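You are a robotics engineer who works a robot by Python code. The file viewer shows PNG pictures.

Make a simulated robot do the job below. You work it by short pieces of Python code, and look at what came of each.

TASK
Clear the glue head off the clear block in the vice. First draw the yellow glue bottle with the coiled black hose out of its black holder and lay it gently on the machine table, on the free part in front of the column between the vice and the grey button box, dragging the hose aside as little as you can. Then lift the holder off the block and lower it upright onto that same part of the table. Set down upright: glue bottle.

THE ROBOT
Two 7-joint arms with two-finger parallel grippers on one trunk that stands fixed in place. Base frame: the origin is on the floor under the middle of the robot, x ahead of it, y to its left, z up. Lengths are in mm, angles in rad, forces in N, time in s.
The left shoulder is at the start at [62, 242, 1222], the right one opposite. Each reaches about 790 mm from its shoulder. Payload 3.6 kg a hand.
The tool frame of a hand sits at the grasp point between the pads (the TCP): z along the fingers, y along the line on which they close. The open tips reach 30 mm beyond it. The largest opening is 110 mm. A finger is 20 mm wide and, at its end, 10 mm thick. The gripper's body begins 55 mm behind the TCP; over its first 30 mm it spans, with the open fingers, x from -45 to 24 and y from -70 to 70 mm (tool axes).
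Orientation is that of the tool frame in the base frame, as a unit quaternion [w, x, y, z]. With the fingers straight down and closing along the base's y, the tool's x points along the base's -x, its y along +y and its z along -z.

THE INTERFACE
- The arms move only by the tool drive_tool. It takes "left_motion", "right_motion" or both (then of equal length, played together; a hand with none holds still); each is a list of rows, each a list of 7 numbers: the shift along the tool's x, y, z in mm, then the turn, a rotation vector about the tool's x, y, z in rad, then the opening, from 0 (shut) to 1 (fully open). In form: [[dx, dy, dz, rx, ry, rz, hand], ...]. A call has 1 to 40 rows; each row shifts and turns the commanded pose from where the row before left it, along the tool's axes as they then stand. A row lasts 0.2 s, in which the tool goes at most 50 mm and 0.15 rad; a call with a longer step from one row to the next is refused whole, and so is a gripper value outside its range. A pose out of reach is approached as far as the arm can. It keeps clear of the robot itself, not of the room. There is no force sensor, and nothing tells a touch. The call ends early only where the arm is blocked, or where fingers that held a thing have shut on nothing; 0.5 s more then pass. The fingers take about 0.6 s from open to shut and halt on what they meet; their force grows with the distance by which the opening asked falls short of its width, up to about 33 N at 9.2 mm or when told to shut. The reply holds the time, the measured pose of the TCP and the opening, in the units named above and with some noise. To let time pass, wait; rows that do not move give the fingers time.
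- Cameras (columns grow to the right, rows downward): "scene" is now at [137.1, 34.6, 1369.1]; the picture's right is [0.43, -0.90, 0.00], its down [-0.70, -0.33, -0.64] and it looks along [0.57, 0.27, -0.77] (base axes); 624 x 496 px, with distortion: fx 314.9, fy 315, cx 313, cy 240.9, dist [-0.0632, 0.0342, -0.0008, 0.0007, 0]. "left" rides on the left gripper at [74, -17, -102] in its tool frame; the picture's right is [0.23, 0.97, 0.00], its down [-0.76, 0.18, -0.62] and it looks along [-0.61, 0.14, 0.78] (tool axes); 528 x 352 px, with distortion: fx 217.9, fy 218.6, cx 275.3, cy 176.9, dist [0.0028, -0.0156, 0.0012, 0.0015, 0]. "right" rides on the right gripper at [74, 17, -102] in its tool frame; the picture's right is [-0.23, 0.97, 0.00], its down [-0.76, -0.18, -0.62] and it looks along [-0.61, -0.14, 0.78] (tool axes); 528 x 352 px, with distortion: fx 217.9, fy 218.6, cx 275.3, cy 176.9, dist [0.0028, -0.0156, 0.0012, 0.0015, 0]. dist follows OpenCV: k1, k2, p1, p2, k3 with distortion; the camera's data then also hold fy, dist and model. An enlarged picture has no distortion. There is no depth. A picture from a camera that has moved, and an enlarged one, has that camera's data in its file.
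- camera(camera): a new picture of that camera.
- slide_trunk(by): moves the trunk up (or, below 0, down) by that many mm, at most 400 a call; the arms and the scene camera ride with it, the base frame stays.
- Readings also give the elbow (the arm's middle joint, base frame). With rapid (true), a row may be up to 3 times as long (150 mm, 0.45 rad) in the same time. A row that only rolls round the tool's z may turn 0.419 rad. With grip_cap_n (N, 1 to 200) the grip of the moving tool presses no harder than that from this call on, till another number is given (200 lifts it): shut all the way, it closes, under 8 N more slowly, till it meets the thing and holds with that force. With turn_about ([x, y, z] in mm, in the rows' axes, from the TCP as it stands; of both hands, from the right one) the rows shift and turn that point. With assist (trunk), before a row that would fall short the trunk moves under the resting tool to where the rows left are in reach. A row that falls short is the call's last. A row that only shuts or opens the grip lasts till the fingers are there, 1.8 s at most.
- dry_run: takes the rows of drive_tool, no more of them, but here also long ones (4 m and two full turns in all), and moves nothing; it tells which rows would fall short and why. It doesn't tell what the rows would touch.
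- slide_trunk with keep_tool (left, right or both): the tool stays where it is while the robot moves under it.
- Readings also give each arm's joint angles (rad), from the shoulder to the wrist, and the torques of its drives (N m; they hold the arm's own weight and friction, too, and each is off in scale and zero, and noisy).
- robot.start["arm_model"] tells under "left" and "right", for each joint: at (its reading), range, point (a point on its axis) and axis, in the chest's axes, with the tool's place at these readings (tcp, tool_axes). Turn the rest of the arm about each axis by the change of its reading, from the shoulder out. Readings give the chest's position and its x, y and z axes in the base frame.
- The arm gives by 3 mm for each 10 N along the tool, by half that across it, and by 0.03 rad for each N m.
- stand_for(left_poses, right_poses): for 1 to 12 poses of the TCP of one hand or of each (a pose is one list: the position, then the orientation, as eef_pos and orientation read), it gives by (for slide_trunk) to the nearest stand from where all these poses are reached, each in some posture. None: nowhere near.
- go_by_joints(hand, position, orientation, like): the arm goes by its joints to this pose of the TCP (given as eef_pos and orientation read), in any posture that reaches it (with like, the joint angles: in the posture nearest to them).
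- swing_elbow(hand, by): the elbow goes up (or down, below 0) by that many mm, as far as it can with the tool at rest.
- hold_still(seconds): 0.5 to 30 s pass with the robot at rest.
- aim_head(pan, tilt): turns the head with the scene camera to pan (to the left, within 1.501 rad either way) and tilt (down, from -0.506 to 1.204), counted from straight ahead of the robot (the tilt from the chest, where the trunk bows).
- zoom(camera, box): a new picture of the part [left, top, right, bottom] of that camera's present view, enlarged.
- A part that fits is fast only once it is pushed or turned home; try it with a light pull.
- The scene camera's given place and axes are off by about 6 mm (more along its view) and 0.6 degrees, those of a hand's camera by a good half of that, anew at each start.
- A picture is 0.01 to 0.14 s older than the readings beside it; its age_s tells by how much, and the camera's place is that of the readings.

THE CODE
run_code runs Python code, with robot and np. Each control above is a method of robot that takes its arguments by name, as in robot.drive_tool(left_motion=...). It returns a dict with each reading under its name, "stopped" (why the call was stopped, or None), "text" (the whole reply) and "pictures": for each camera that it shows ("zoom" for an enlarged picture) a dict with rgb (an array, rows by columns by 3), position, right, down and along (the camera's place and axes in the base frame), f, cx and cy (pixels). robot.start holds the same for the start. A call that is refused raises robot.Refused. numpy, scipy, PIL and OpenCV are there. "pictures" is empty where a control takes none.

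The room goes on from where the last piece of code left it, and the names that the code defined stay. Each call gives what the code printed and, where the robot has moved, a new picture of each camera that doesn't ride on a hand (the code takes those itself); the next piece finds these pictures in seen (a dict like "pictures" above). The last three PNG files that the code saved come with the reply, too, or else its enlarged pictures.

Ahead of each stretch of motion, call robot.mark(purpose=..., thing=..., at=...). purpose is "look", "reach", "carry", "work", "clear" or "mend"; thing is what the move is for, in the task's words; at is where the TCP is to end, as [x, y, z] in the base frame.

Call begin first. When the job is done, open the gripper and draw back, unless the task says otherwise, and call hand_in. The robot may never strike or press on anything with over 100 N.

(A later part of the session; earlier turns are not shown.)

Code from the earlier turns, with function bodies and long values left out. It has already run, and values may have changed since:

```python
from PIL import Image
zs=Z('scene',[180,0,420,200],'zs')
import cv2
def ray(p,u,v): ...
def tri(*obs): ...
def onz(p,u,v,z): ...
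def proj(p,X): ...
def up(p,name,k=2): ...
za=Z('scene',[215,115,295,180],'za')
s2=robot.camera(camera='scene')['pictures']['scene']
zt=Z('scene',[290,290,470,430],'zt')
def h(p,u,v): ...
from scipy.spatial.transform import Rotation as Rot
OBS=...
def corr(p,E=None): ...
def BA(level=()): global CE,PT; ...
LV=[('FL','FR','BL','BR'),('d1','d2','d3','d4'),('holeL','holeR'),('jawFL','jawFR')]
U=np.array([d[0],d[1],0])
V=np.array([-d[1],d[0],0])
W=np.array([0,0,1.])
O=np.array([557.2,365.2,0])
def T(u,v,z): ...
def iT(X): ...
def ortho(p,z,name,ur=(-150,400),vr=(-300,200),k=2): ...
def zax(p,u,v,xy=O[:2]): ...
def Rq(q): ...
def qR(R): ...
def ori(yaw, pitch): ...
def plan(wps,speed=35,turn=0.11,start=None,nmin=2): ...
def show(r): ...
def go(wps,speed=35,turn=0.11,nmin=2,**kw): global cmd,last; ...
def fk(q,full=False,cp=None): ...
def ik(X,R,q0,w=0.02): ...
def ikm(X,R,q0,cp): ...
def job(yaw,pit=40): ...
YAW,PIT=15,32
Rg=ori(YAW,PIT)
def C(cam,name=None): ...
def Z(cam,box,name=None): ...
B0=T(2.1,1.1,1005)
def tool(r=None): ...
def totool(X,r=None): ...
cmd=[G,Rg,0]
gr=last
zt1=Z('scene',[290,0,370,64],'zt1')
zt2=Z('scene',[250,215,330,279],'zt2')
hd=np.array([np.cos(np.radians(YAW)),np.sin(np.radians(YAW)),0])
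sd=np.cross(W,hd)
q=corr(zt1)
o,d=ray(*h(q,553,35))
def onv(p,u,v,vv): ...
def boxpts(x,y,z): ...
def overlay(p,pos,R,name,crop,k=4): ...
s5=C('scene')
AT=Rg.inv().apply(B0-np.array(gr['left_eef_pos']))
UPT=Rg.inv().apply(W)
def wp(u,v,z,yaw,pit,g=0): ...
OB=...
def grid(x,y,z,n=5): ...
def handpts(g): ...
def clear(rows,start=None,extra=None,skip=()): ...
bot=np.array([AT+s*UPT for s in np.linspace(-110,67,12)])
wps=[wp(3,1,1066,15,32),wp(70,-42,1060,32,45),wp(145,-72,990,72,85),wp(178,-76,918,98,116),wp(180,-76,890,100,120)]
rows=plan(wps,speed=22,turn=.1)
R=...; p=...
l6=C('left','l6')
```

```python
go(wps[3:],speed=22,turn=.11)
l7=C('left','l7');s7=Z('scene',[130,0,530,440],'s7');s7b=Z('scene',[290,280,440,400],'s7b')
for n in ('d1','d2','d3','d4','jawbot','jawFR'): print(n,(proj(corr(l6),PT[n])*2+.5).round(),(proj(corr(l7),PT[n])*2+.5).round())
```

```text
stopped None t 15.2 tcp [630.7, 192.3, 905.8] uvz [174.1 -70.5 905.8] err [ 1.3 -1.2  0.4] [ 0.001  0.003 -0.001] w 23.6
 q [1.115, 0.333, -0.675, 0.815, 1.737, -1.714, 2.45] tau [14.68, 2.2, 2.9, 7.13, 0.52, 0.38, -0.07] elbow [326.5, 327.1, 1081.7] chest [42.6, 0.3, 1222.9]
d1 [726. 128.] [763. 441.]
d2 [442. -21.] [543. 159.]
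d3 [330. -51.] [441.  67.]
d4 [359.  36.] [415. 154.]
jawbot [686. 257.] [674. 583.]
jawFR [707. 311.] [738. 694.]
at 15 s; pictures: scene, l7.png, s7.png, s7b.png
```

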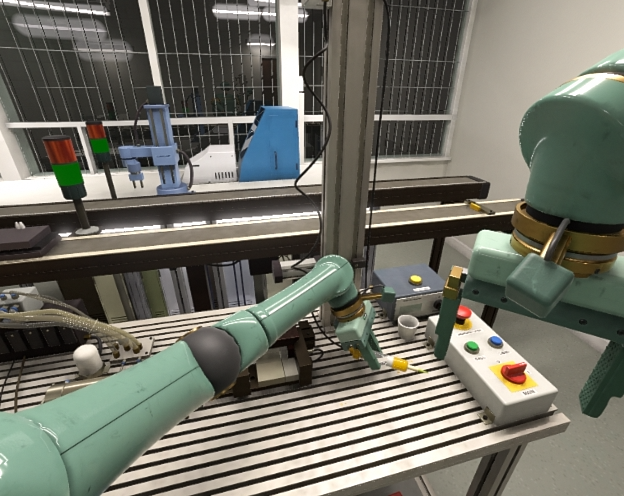

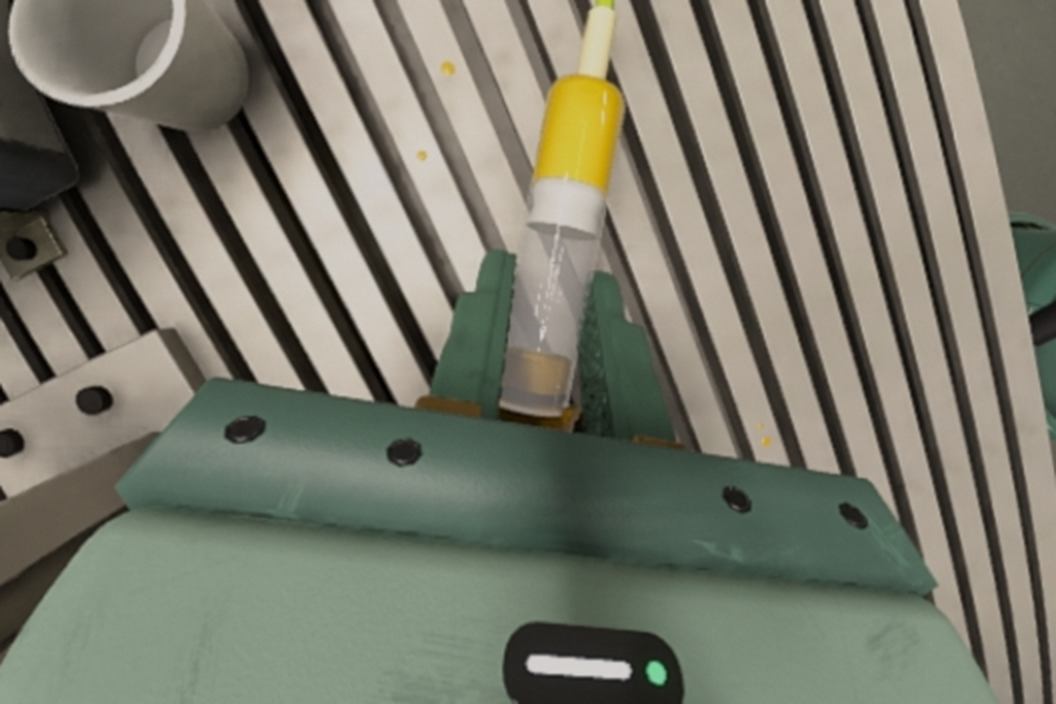

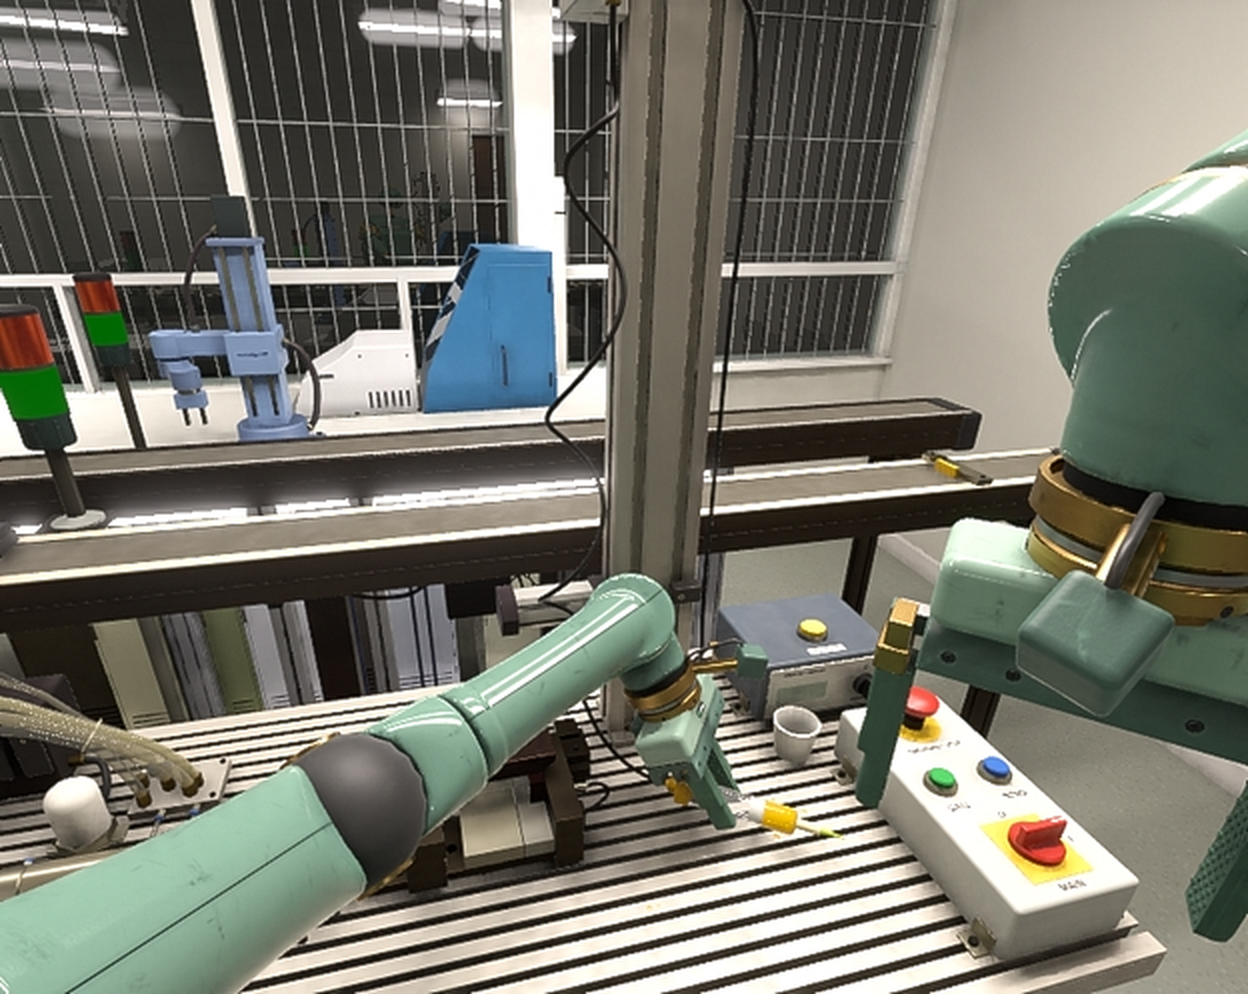

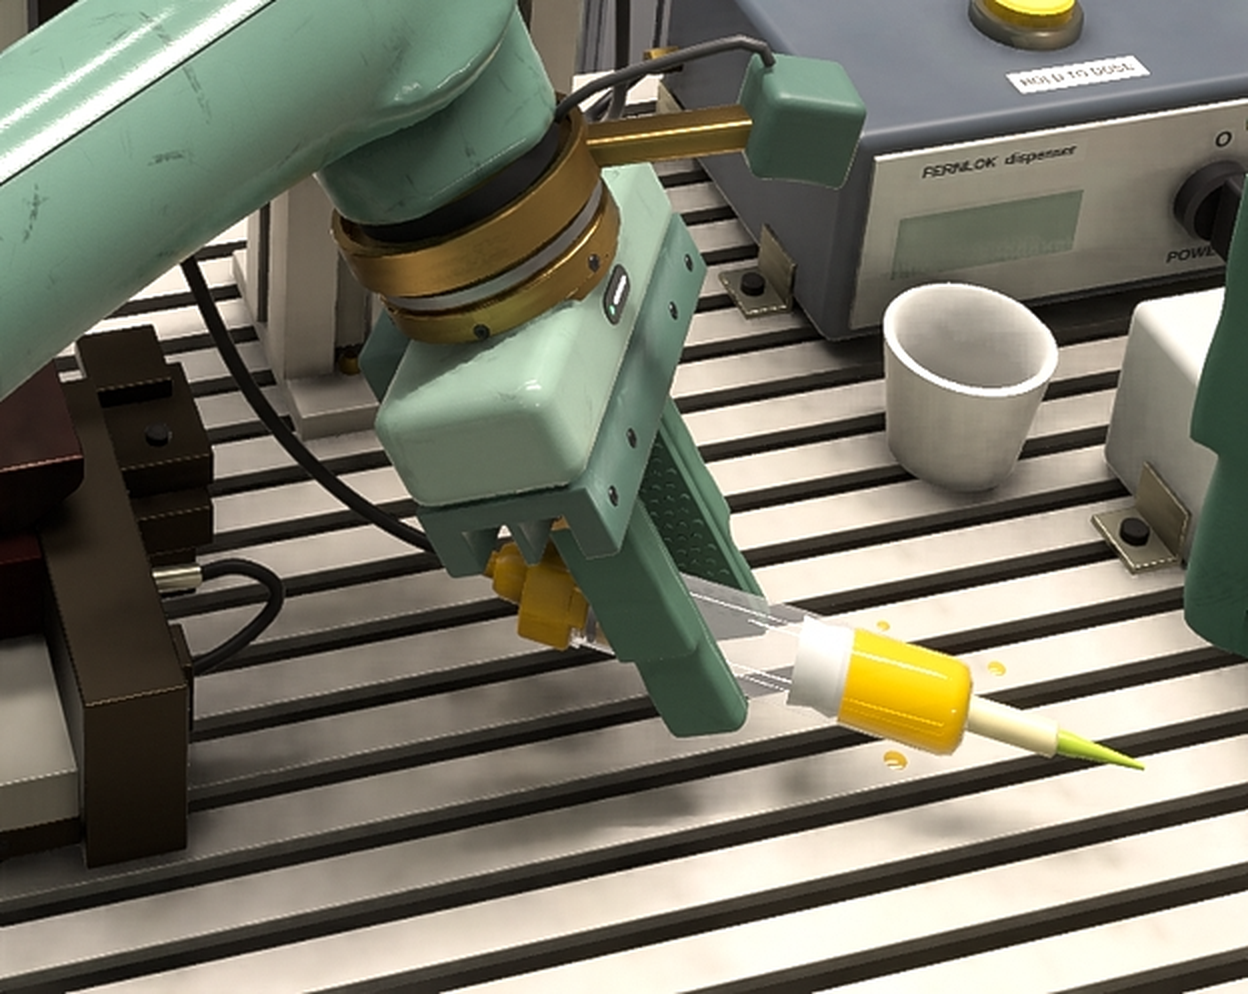

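```python
OBS['d1']+=[h(l6,728,131),h(l7,766,441)];OBS['d3']+=[h(l7,447,69)];OBS['d4']+=[h(l6,362,38),h(l7,422,155)]
BA(LV)
print(totool(tri((corr(l7),0,0),(corr(s7b),0,0))[0]) if 0 else '')
p,R=tool();print('axis',iT(p+R.apply(AT)),'tip px',(proj(corr(s7b),p+R.apply(bot[0]))*2).round())
```

```text
[[-1.5763e+00  2.9521e+00 -3.6677e+00 -2.5000e-03  1.0500e-02 -2.2000e-03]
 [ 1.9578e+00  5.4180e-01 -2.6897e+00 -2.8000e-03 -1.4000e-03  9.0000e-04]
 [-2.3968e+00  1.1484e+00 -1.6971e+00  1.0000e-04 -4.0000e-03  1.8000e-03]]
FL [487.6 406.7 936.2] [0.1, 0.2, 0.2, 0.5, 0.1]
FR [562.1 331.9 936.3] [0.4, 0.1, 0.3, 0.3, 0.3]
BL [517.5 437.  936.6] [0.1, 0.0, 0.1, 0.1]
BR [592.  361.9 936.6] [0.2, 0.2, 0.4]
holeL [509.6 414.1 971. ] [0.2, 0.2, 0.3, 0.2, 0.1]
holeR [530.4 393.1 971.3] [0.1, 0.2, 0.1, 0.1, 0.2]
dot [558.6 364.2 938.8] [0.6, 0.3, 1.8, 0.4, 0.6]
white [558.5 364.1 981.8] [0.2, 0.2, 0.4, 0.2, 0.2]
d1 [516.2 206.2 859.4] [0.3, 0.3, 0.8, 0.4]
d2 [648.1 135.  859.6] [0.1, 0.1]
d3 [692.9 120.2 859.7] [0.2, 0.2, 0.1]
d4 [691.8 151.4 859.7] [0.4, 0.2, 0.5, 0.3]
bolt [609.4 339.4 904.9] [0.3, 0.3, 0.4, 0.5, 0.3]
ball [695.5 322.9 873.2] [0.1, 0.2, 0.1, 0.4]
colFL [669.3 325.9 869.8] [0.1, 0.3, 0.2]
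jawFL [510.4 298.6 914.4] [0.3, 0.2, 0.2]
jawFR [527.7 281.4 914.7] [0.4, 0.7, 0.3]
jawbot [528.  280.8 860.2] [0.6, 0.6]
boxbolt [760.9  99.2 864.4] [0.5, 0.5]
hose0 [ 558.9  364.2 1072.1] [0.2, 0.1, 0.1]
brhole [667.  372.2 971.9] [0.3, 0.1, 0.3]
barc [ 600.2  419.7 1034.8] [0.2, 0.2]

axis [181.8 -76.  890.4] tip px [1148.  776.]
at 15 s; pictures: none, as the robot has not moved
```

```python
go([wp(180,-76,874.3,100,120)],speed=4)
s8b=Z('scene',[330,335,430,405],'s8b');l8=C('left','l8')
```

```text
stopped None t 16.5 tcp [628.1, 193.9, 891.3] uvz [171.2 -71.2 891.3] err [-1.3  0.4  1.6] [ 0.003  0.003 -0.001] w 23.6
 q [1.101, 0.323, -0.674, 0.784, 1.717, -1.681, 2.409] tau [14.32, 0.85, 2.51, 6.12, 0.42, 0.42, -0.18] elbow [325.6, 325.0, 1072.6] chest [42.5, 0.3, 1222.9]
at 17 s; pictures: scene, s8b.png, l8.png
```

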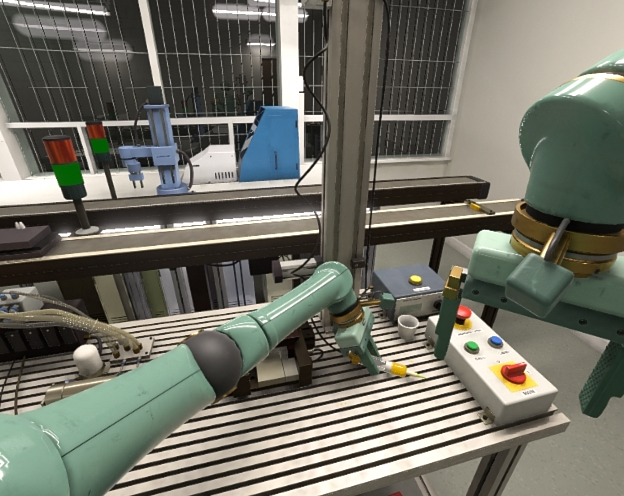

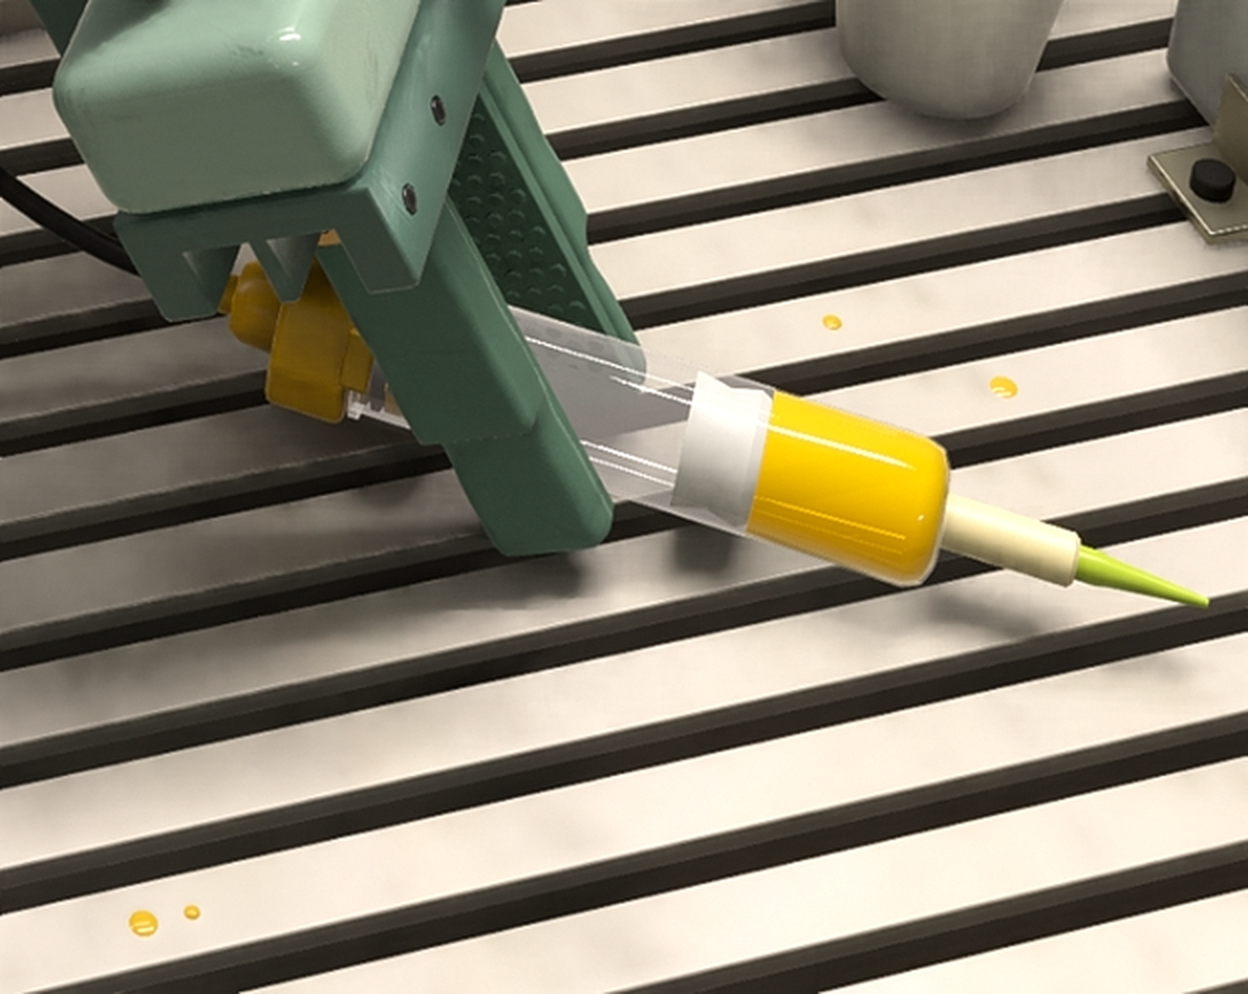

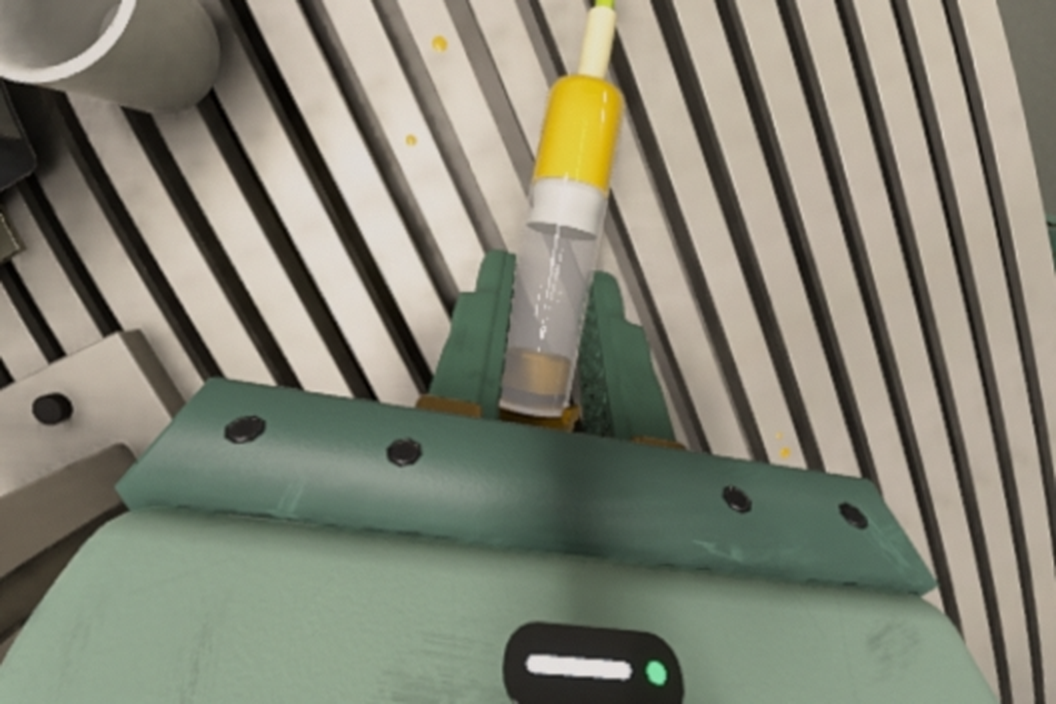

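```python
R=cmd[1];dz=R.inv().apply(-1.3*W)
last=robot.drive_tool(left_motion=[[*map(float,dz),0,0,0,0]]);cmd[0]=cmd[0]-1.3*W;show(last)
robot.mark(purpose='clear',thing='yellow glue bottle',at=[float(x) for x in T(175,-115,1000)])
last=robot.drive_tool(left_motion=[[0,0,0,0,0,0,.29]]);cmd[2]=.29;show(last)
s9b=Z('scene',[330,335,430,405],'s9b');l9=C('left','l9')
```

```text
stopped None t 16.8 tcp [628.0, 193.9, 891.3] uvz [171.1 -71.3 891.3] err [-1.4  0.4  2.9] [ 0.002  0.001 -0.003] w 23.6
 q [1.1, 0.325, -0.674, 0.787, 1.717, -1.679, 2.409] tau [12.11, 2.25, 2.11, 5.48, 0.34, -0.17, -0.15] elbow [321.9, 323.5, 1077.7] chest [42.5, 0.2, 1222.9]
stopped None t 17.4 tcp [627.1, 195.1, 890.4] uvz [169.6 -71.1 890.4] err [-2.3  1.6  2. ] [ 0.001 -0.004 -0.002] w 31.2
 q [1.094, 0.33, -0.672, 0.799, 1.717, -1.679, 2.412] tau [12.71, 2.08, 2.26, 5.97, 0.27, 0.11, -0.03] elbow [323.5, 326.5, 1073.8] chest [42.5, -0.5, 1224.1]
at 18 s; pictures: scene, s9b.png, l9.png
```

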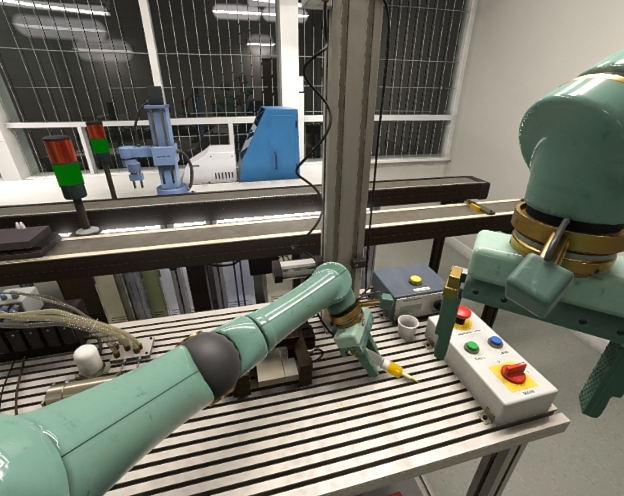

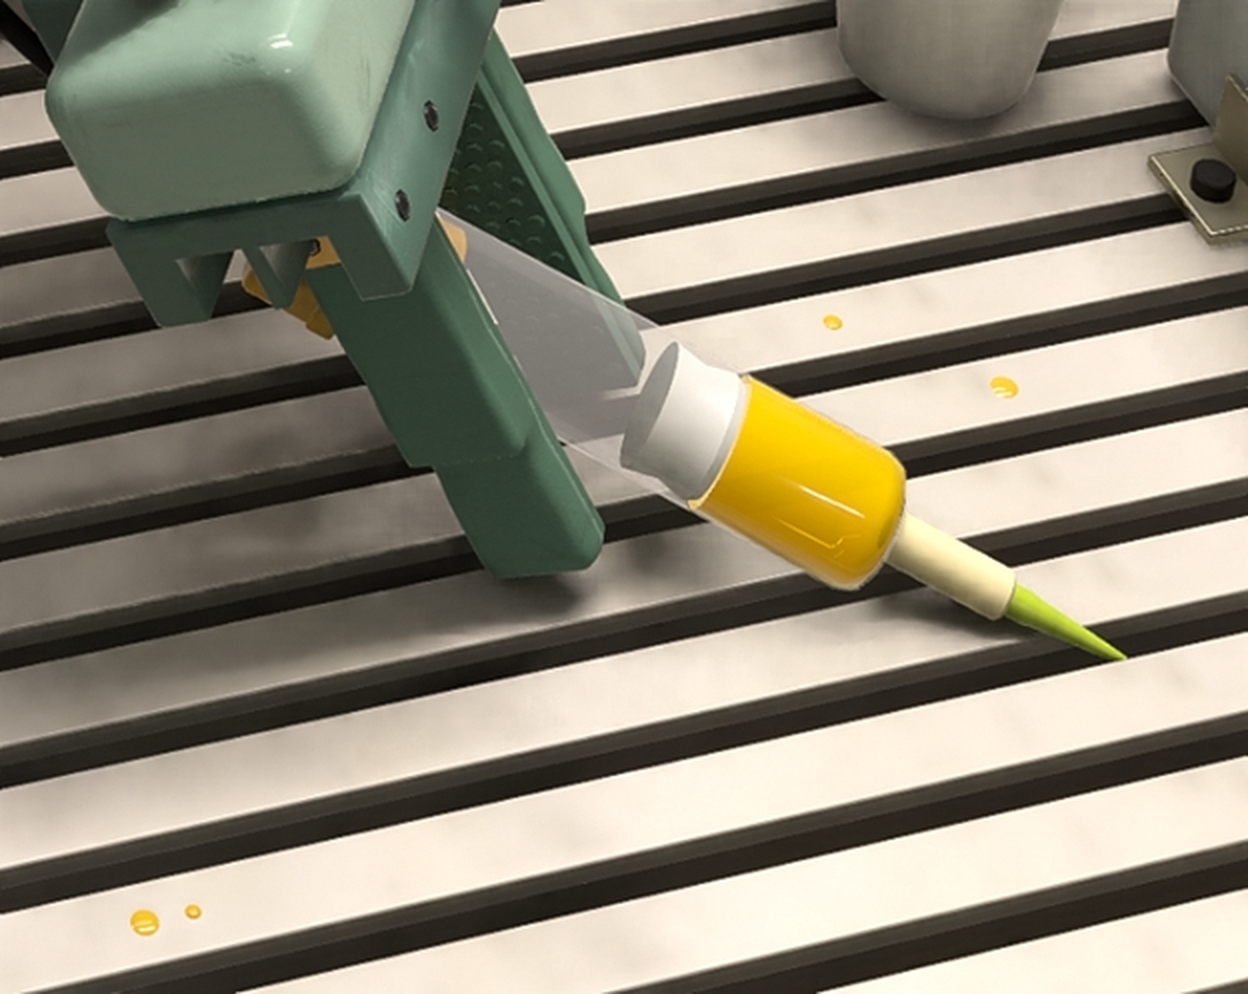

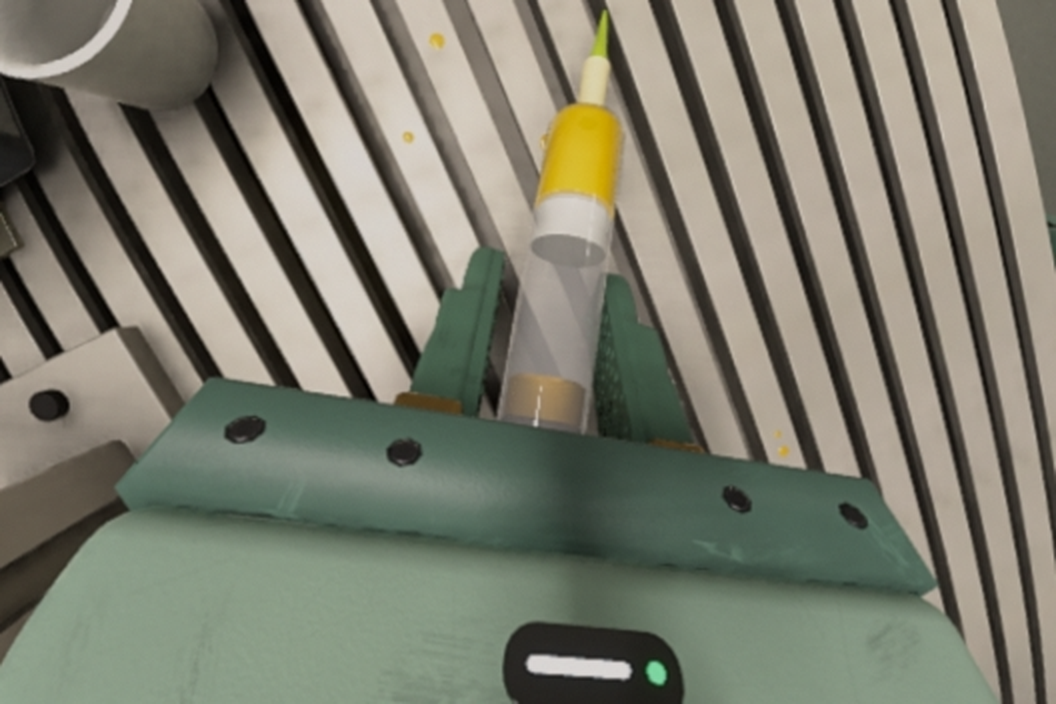

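```python
l9a=Z('left',[215,0,365,100]);l9b=Z('left',[200,100,365,220],'l9b')
tip,e1=tri(h(corr(s9b),1127,659),h(corr(l9),605,10));wh,e2=tri(h(corr(s9b),651,403),h(corr(l9),567,249))
ax=(wh-tip)/np.linalg.norm(wh-tip)
print(iT(tip),e1,iT(wh),e2,np.linalg.norm(wh-tip),'incline',np.degrees(np.arcsin(ax[2])))
for s_ in (87,110,138,143,157,177): print(s_,totool(tip+s_*ax),iT(tip+s_*ax))
s9c=Z('scene',[310,300,390,370],'s9c');s9=Z('scene',[200,0,460,400],'s9')
```

```text
[ 259.  -134.6  858.9] [0.6, 0.6] [191.6 -87.3 885.9] [0.4, 0.4] 86.66429483933969 incline 18.15248390706898
87 [21.2  0.5 17.3] [191.4 -87.1 886. ]
110 [5.8 0.5 0.2] [173.5 -74.5 893.2]
138 [-12.9   0.6 -20.7] [151.7 -59.2 901.9]
143 [-16.2   0.6 -24.4] [147.8 -56.5 903.5]
157 [-25.5   0.6 -34.8] [136.9 -48.8 907.8]
177 [-38.9   0.6 -49.7] [121.4 -37.9 914. ]
at 18 s; pictures: l9b.png, s9c.png, s9.png
```

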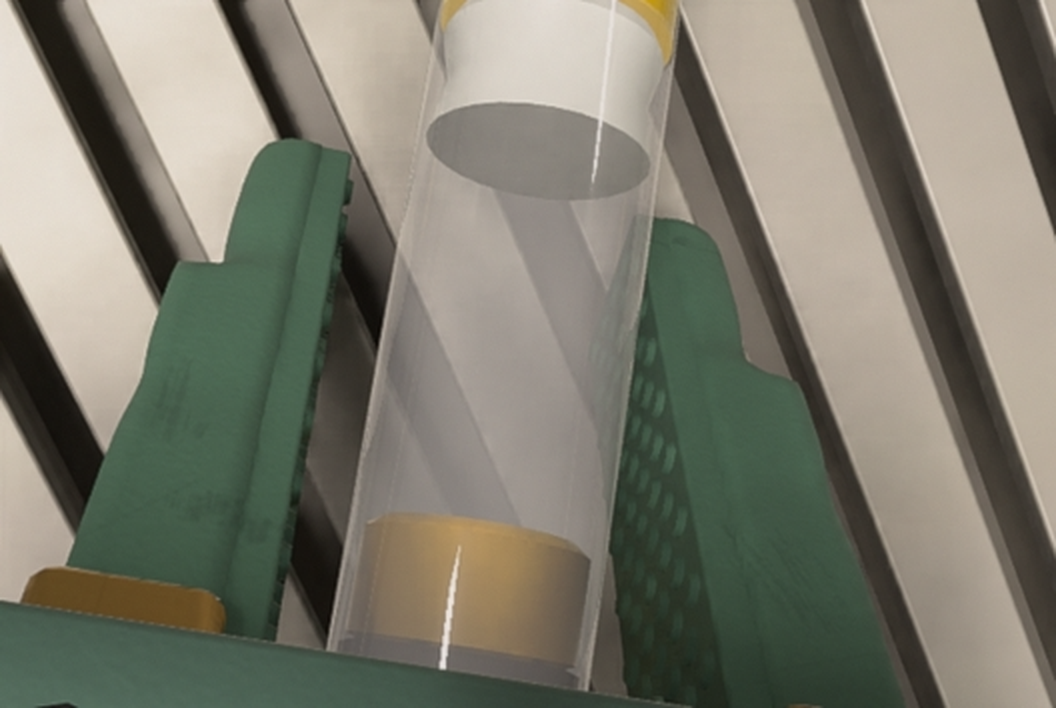

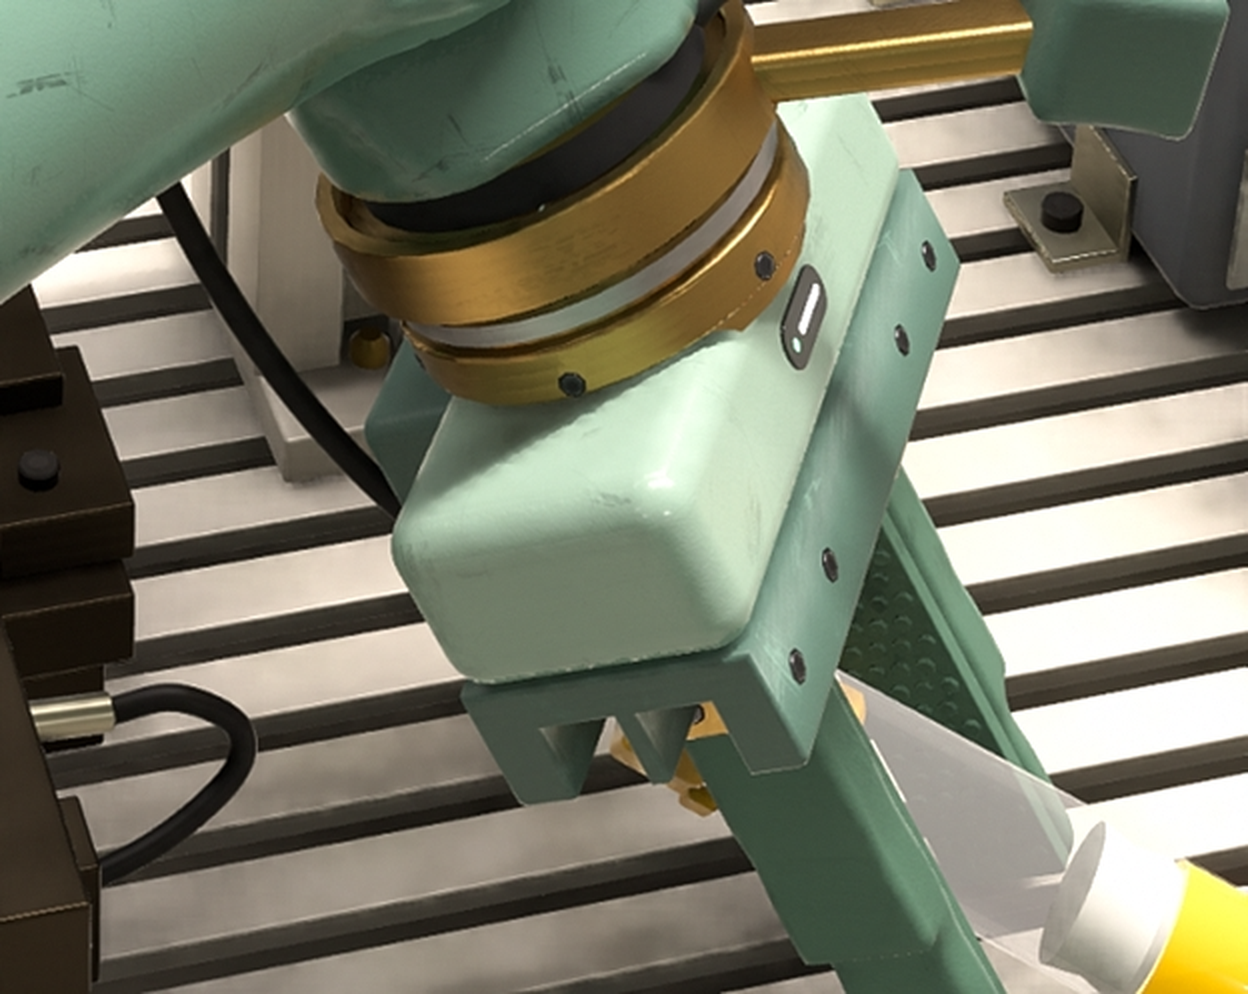

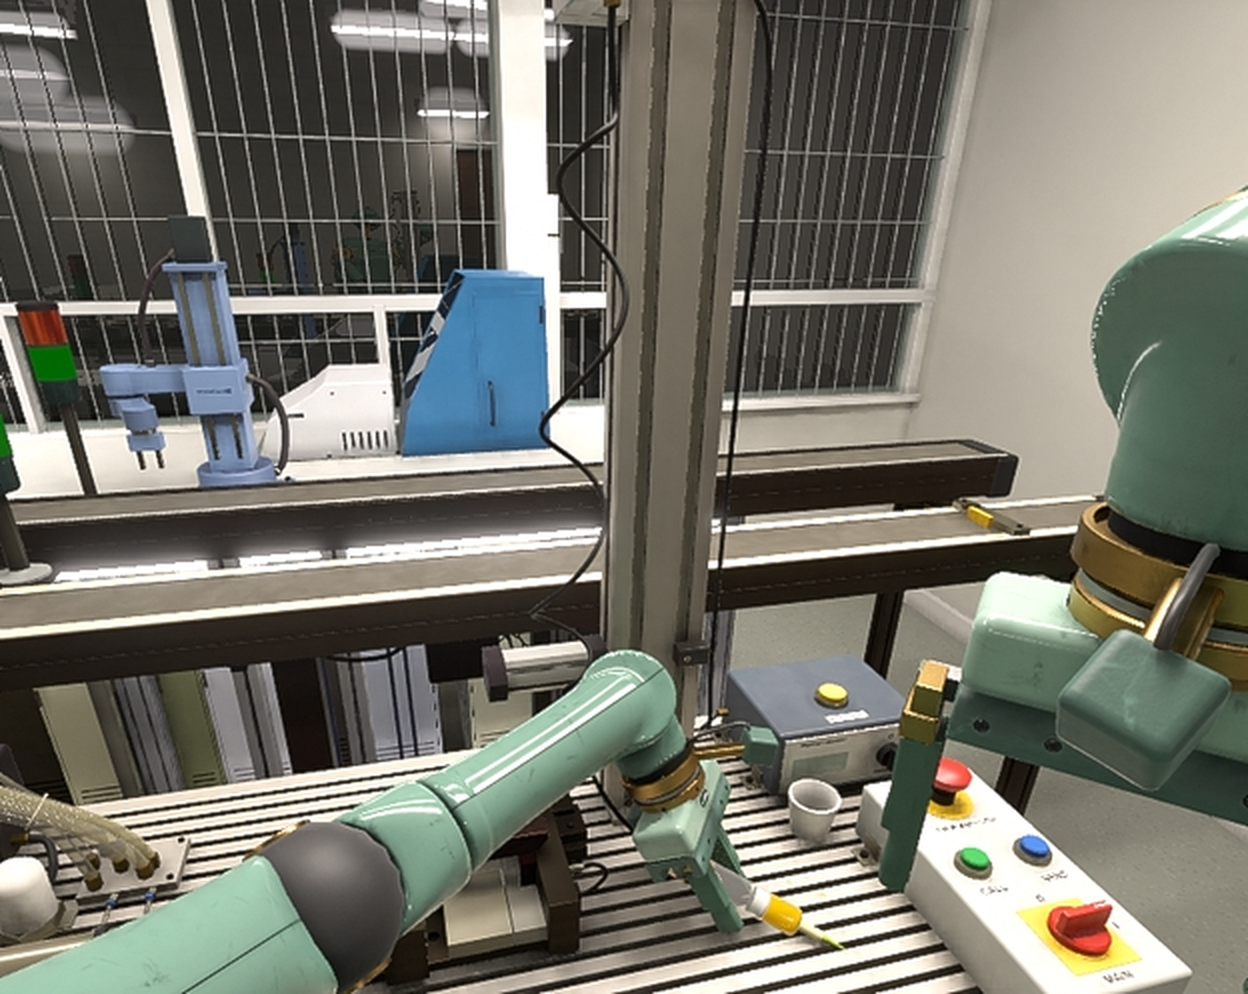

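```python
def arc(c,axis,deg,g,n=3):
    out=[]
    for t in np.linspace(0,1,n+1)[1:]:
        Q=Rot.from_rotvec(np.array(axis)*np.radians(deg)*t);out.append((c+Q.apply(cmd[0]-c),Q*cmd[1],cmd[2]+(g-cmd[2])*t))
    return out
w=arc(tip,cmd[1].apply([0,1,0]),-28,.29)
print([iT(x[0]) for x in w],clear(plan(w,12,.06)))
robot.mark(purpose='mend',thing='yellow glue bottle',at=[float(x) for x in w[-1][0]])
go(w,speed=12,turn=.06)
l10=C('left','l10');s10b=Z('scene',[320,300,440,400],'s10b');s10=Z('scene',[200,0,460,400],'s10')
```

```text
[array([177.4, -74.2, 905.5]), array([184.7, -79.3, 921.3]), array([194. , -85.8, 935.5])] {('hand', 'column'): (35, 0), ('hand', 'clip'): (41, 3), ('hand', 'bar'): (27, 0), ('hand', 'vice2'): (26, 0)}
stopped None t 20.1 tcp [632.6, 169.2, 935.8] uvz [191.8 -85.6 935.8] err [-1.4  1.7  0.3] [0.004 0.001 0.001] w 31.3
 q [1.306, 0.162, -0.913, 0.726, 1.566, -1.988, 2.813] tau [15.75, 0.19, 2.76, 5.34, -0.03, -0.09, -0.16] elbow [358.0, 269.1, 1119.9] chest [42.6, 0.7, 1225.0]
at 20 s; pictures: scene, l10.png, s10b.png, s10.png
```

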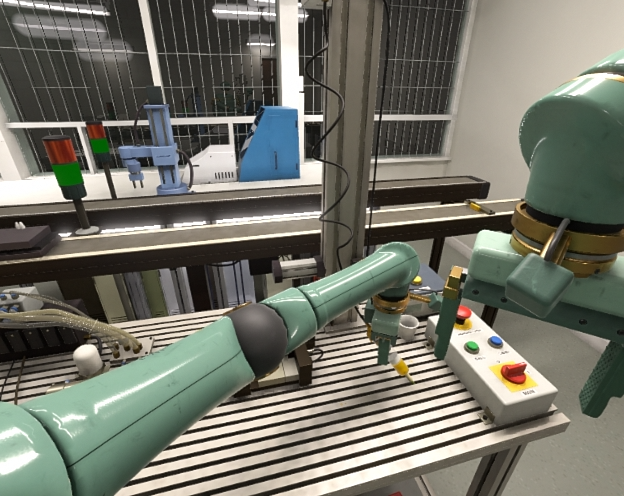

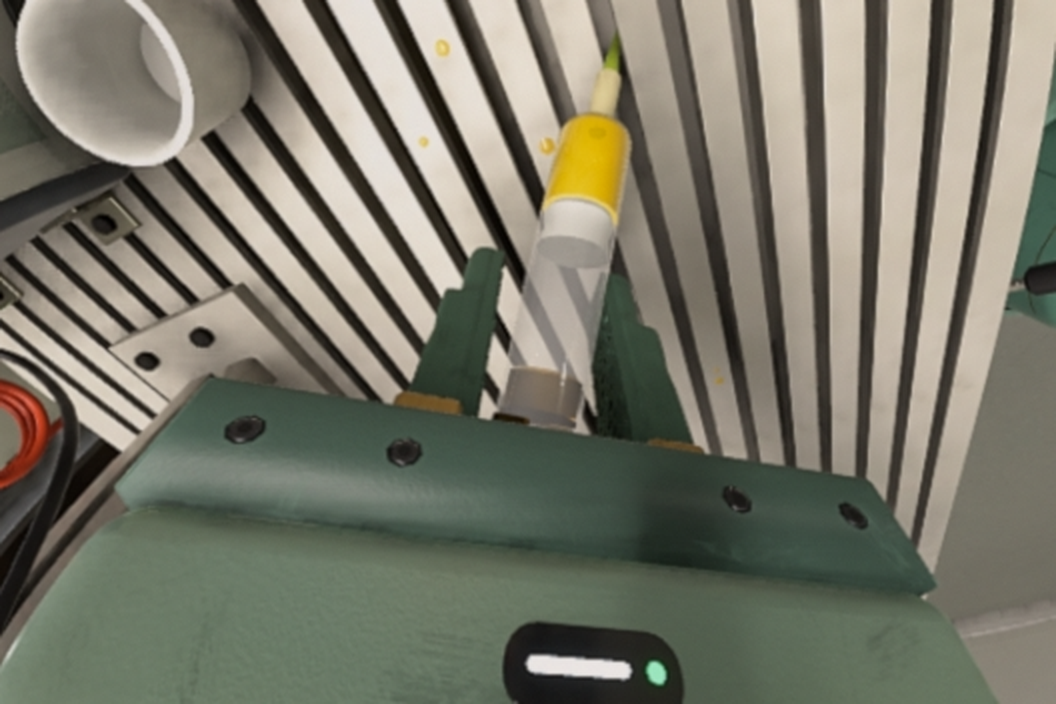

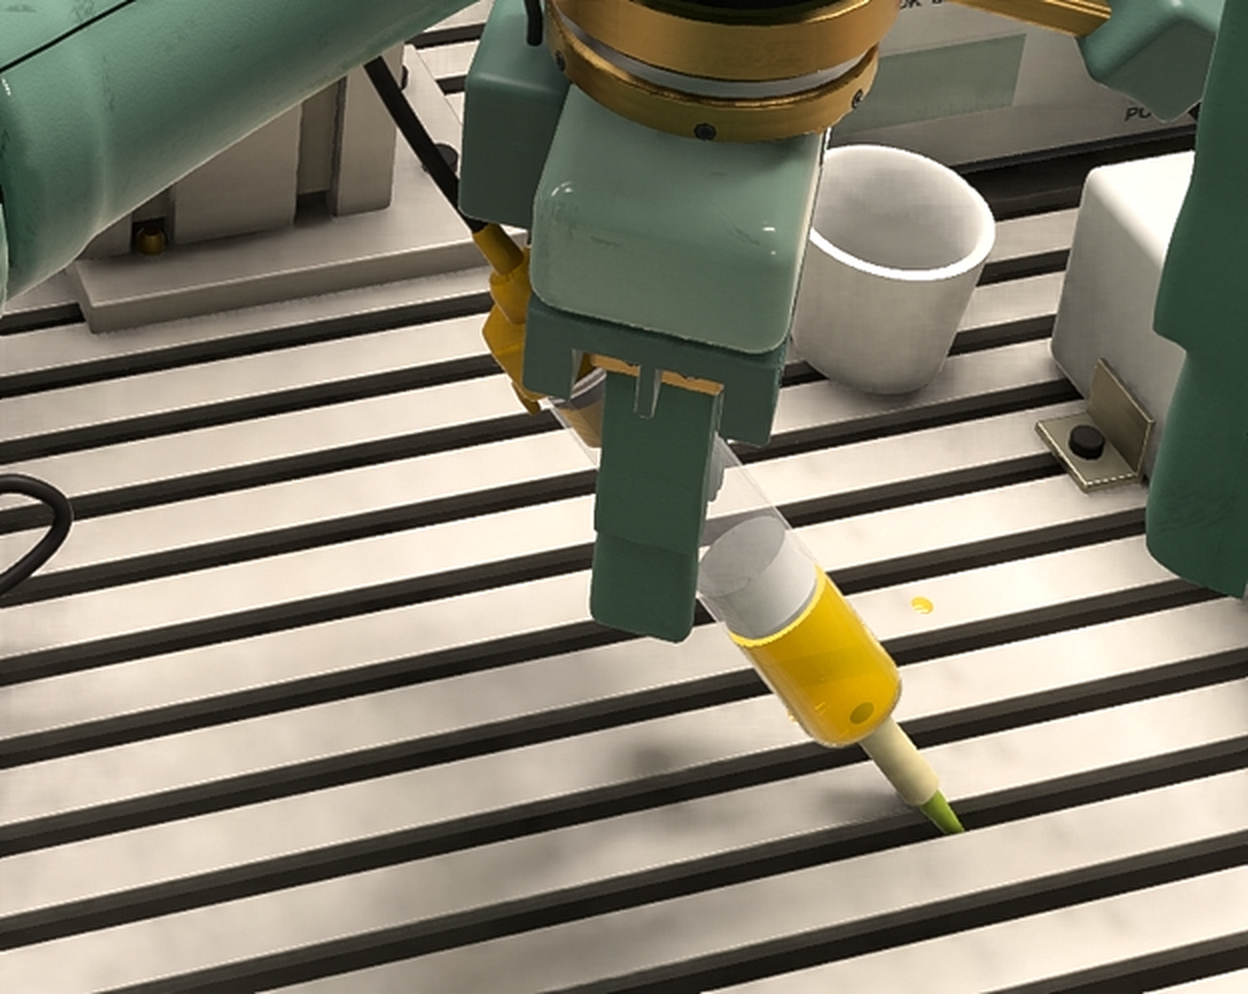

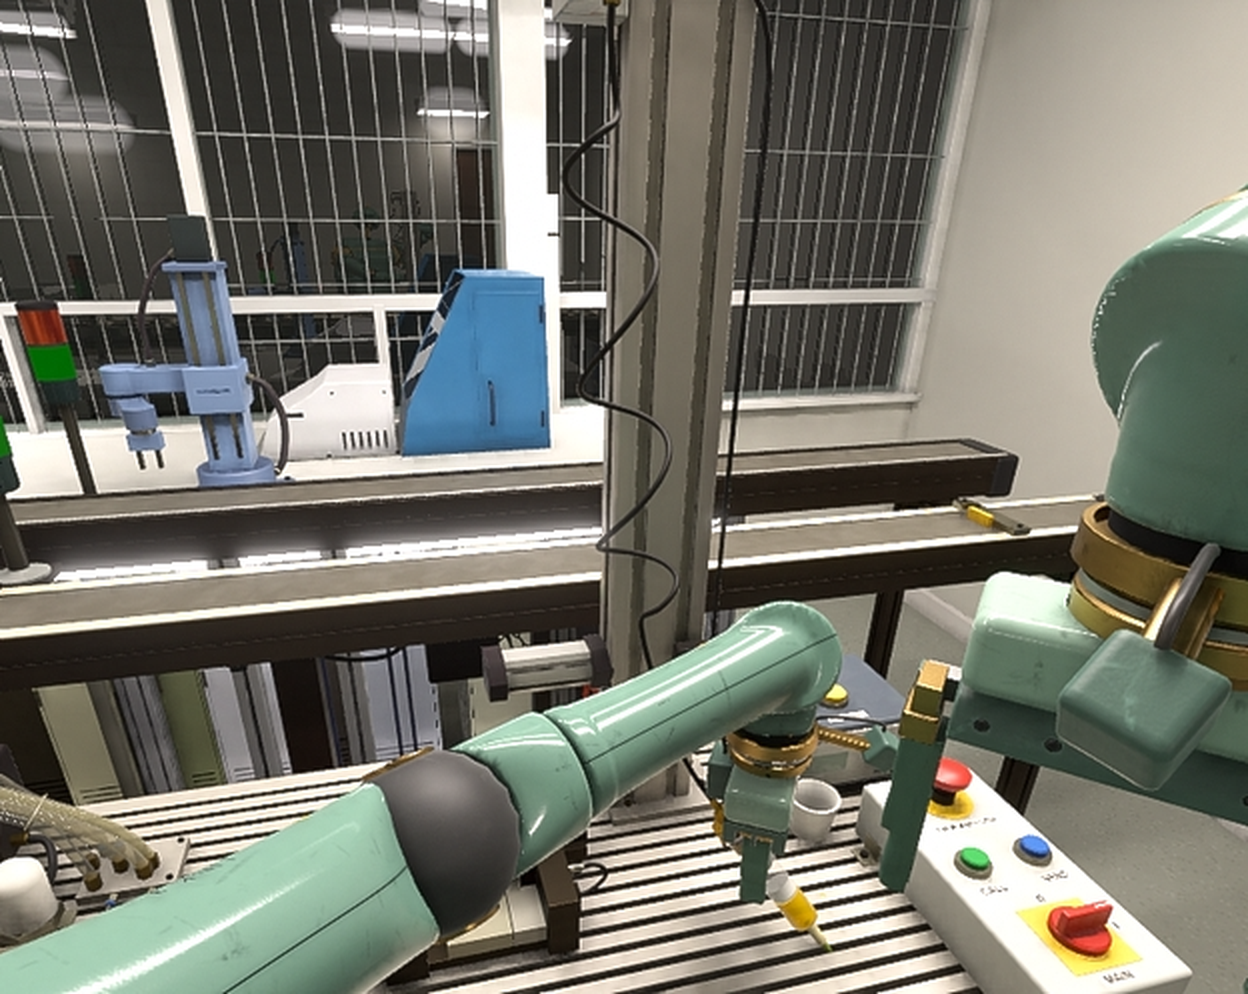

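```python
hub,e1=tri(h(corr(s10b),925,792),h(corr(l10),609,76));wh,e2=tri(h(corr(s10b),745,557),h(corr(l10),573,249));dt,e3=tri(h(corr(s10b),861,712),h(corr(l10),598,132))
ax=(wh-hub)/np.linalg.norm(wh-hub);tip=wh-87*ax
print(iT(hub),e1,iT(wh),e2,iT(dt),e3,np.linalg.norm(wh-hub),'incline',np.degrees(np.arcsin(ax[2])),'tip',iT(tip))
for s_ in (0,87,110,138,143,157,177): print(s_,totool(tip+s_*ax),iT(tip+s_*ax))
l10a=Z('left',[260,0,350,60],'l10a');s10c=Z('scene',[385,352,435,392],'s10c');s10d=Z('scene',[345,300,405,348],'s10d')
```

```text
[ 240.7 -128.   864.8] [0.5, 0.5] [206.8 -99.9 912.5] [0.5, 0.5] [ 228.7 -118.4  881.1] [0.7, 0.7] 64.96260462758559 incline 47.24544886492285 tip [ 252.2 -137.5  848.6]
0 [76.6  7.9 89.6] [ 252.2 -137.5  848.6]
87 [19.7  3.1 23.9] [206.8 -99.9 912.5]
110 [4.7 1.9 6.6] [194.7 -89.9 929.4]
138 [-13.6   0.3 -14.6] [180.1 -77.8 949.9]
143 [-16.9   0.1 -18.4] [177.5 -75.6 953.6]
157 [-26.   -0.7 -28.9] [170.1 -69.6 963.9]
177 [-39.1  -1.8 -44. ] [159.7 -60.9 978.6]
at 20 s; pictures: l10a.png, s10c.png, s10d.png
```

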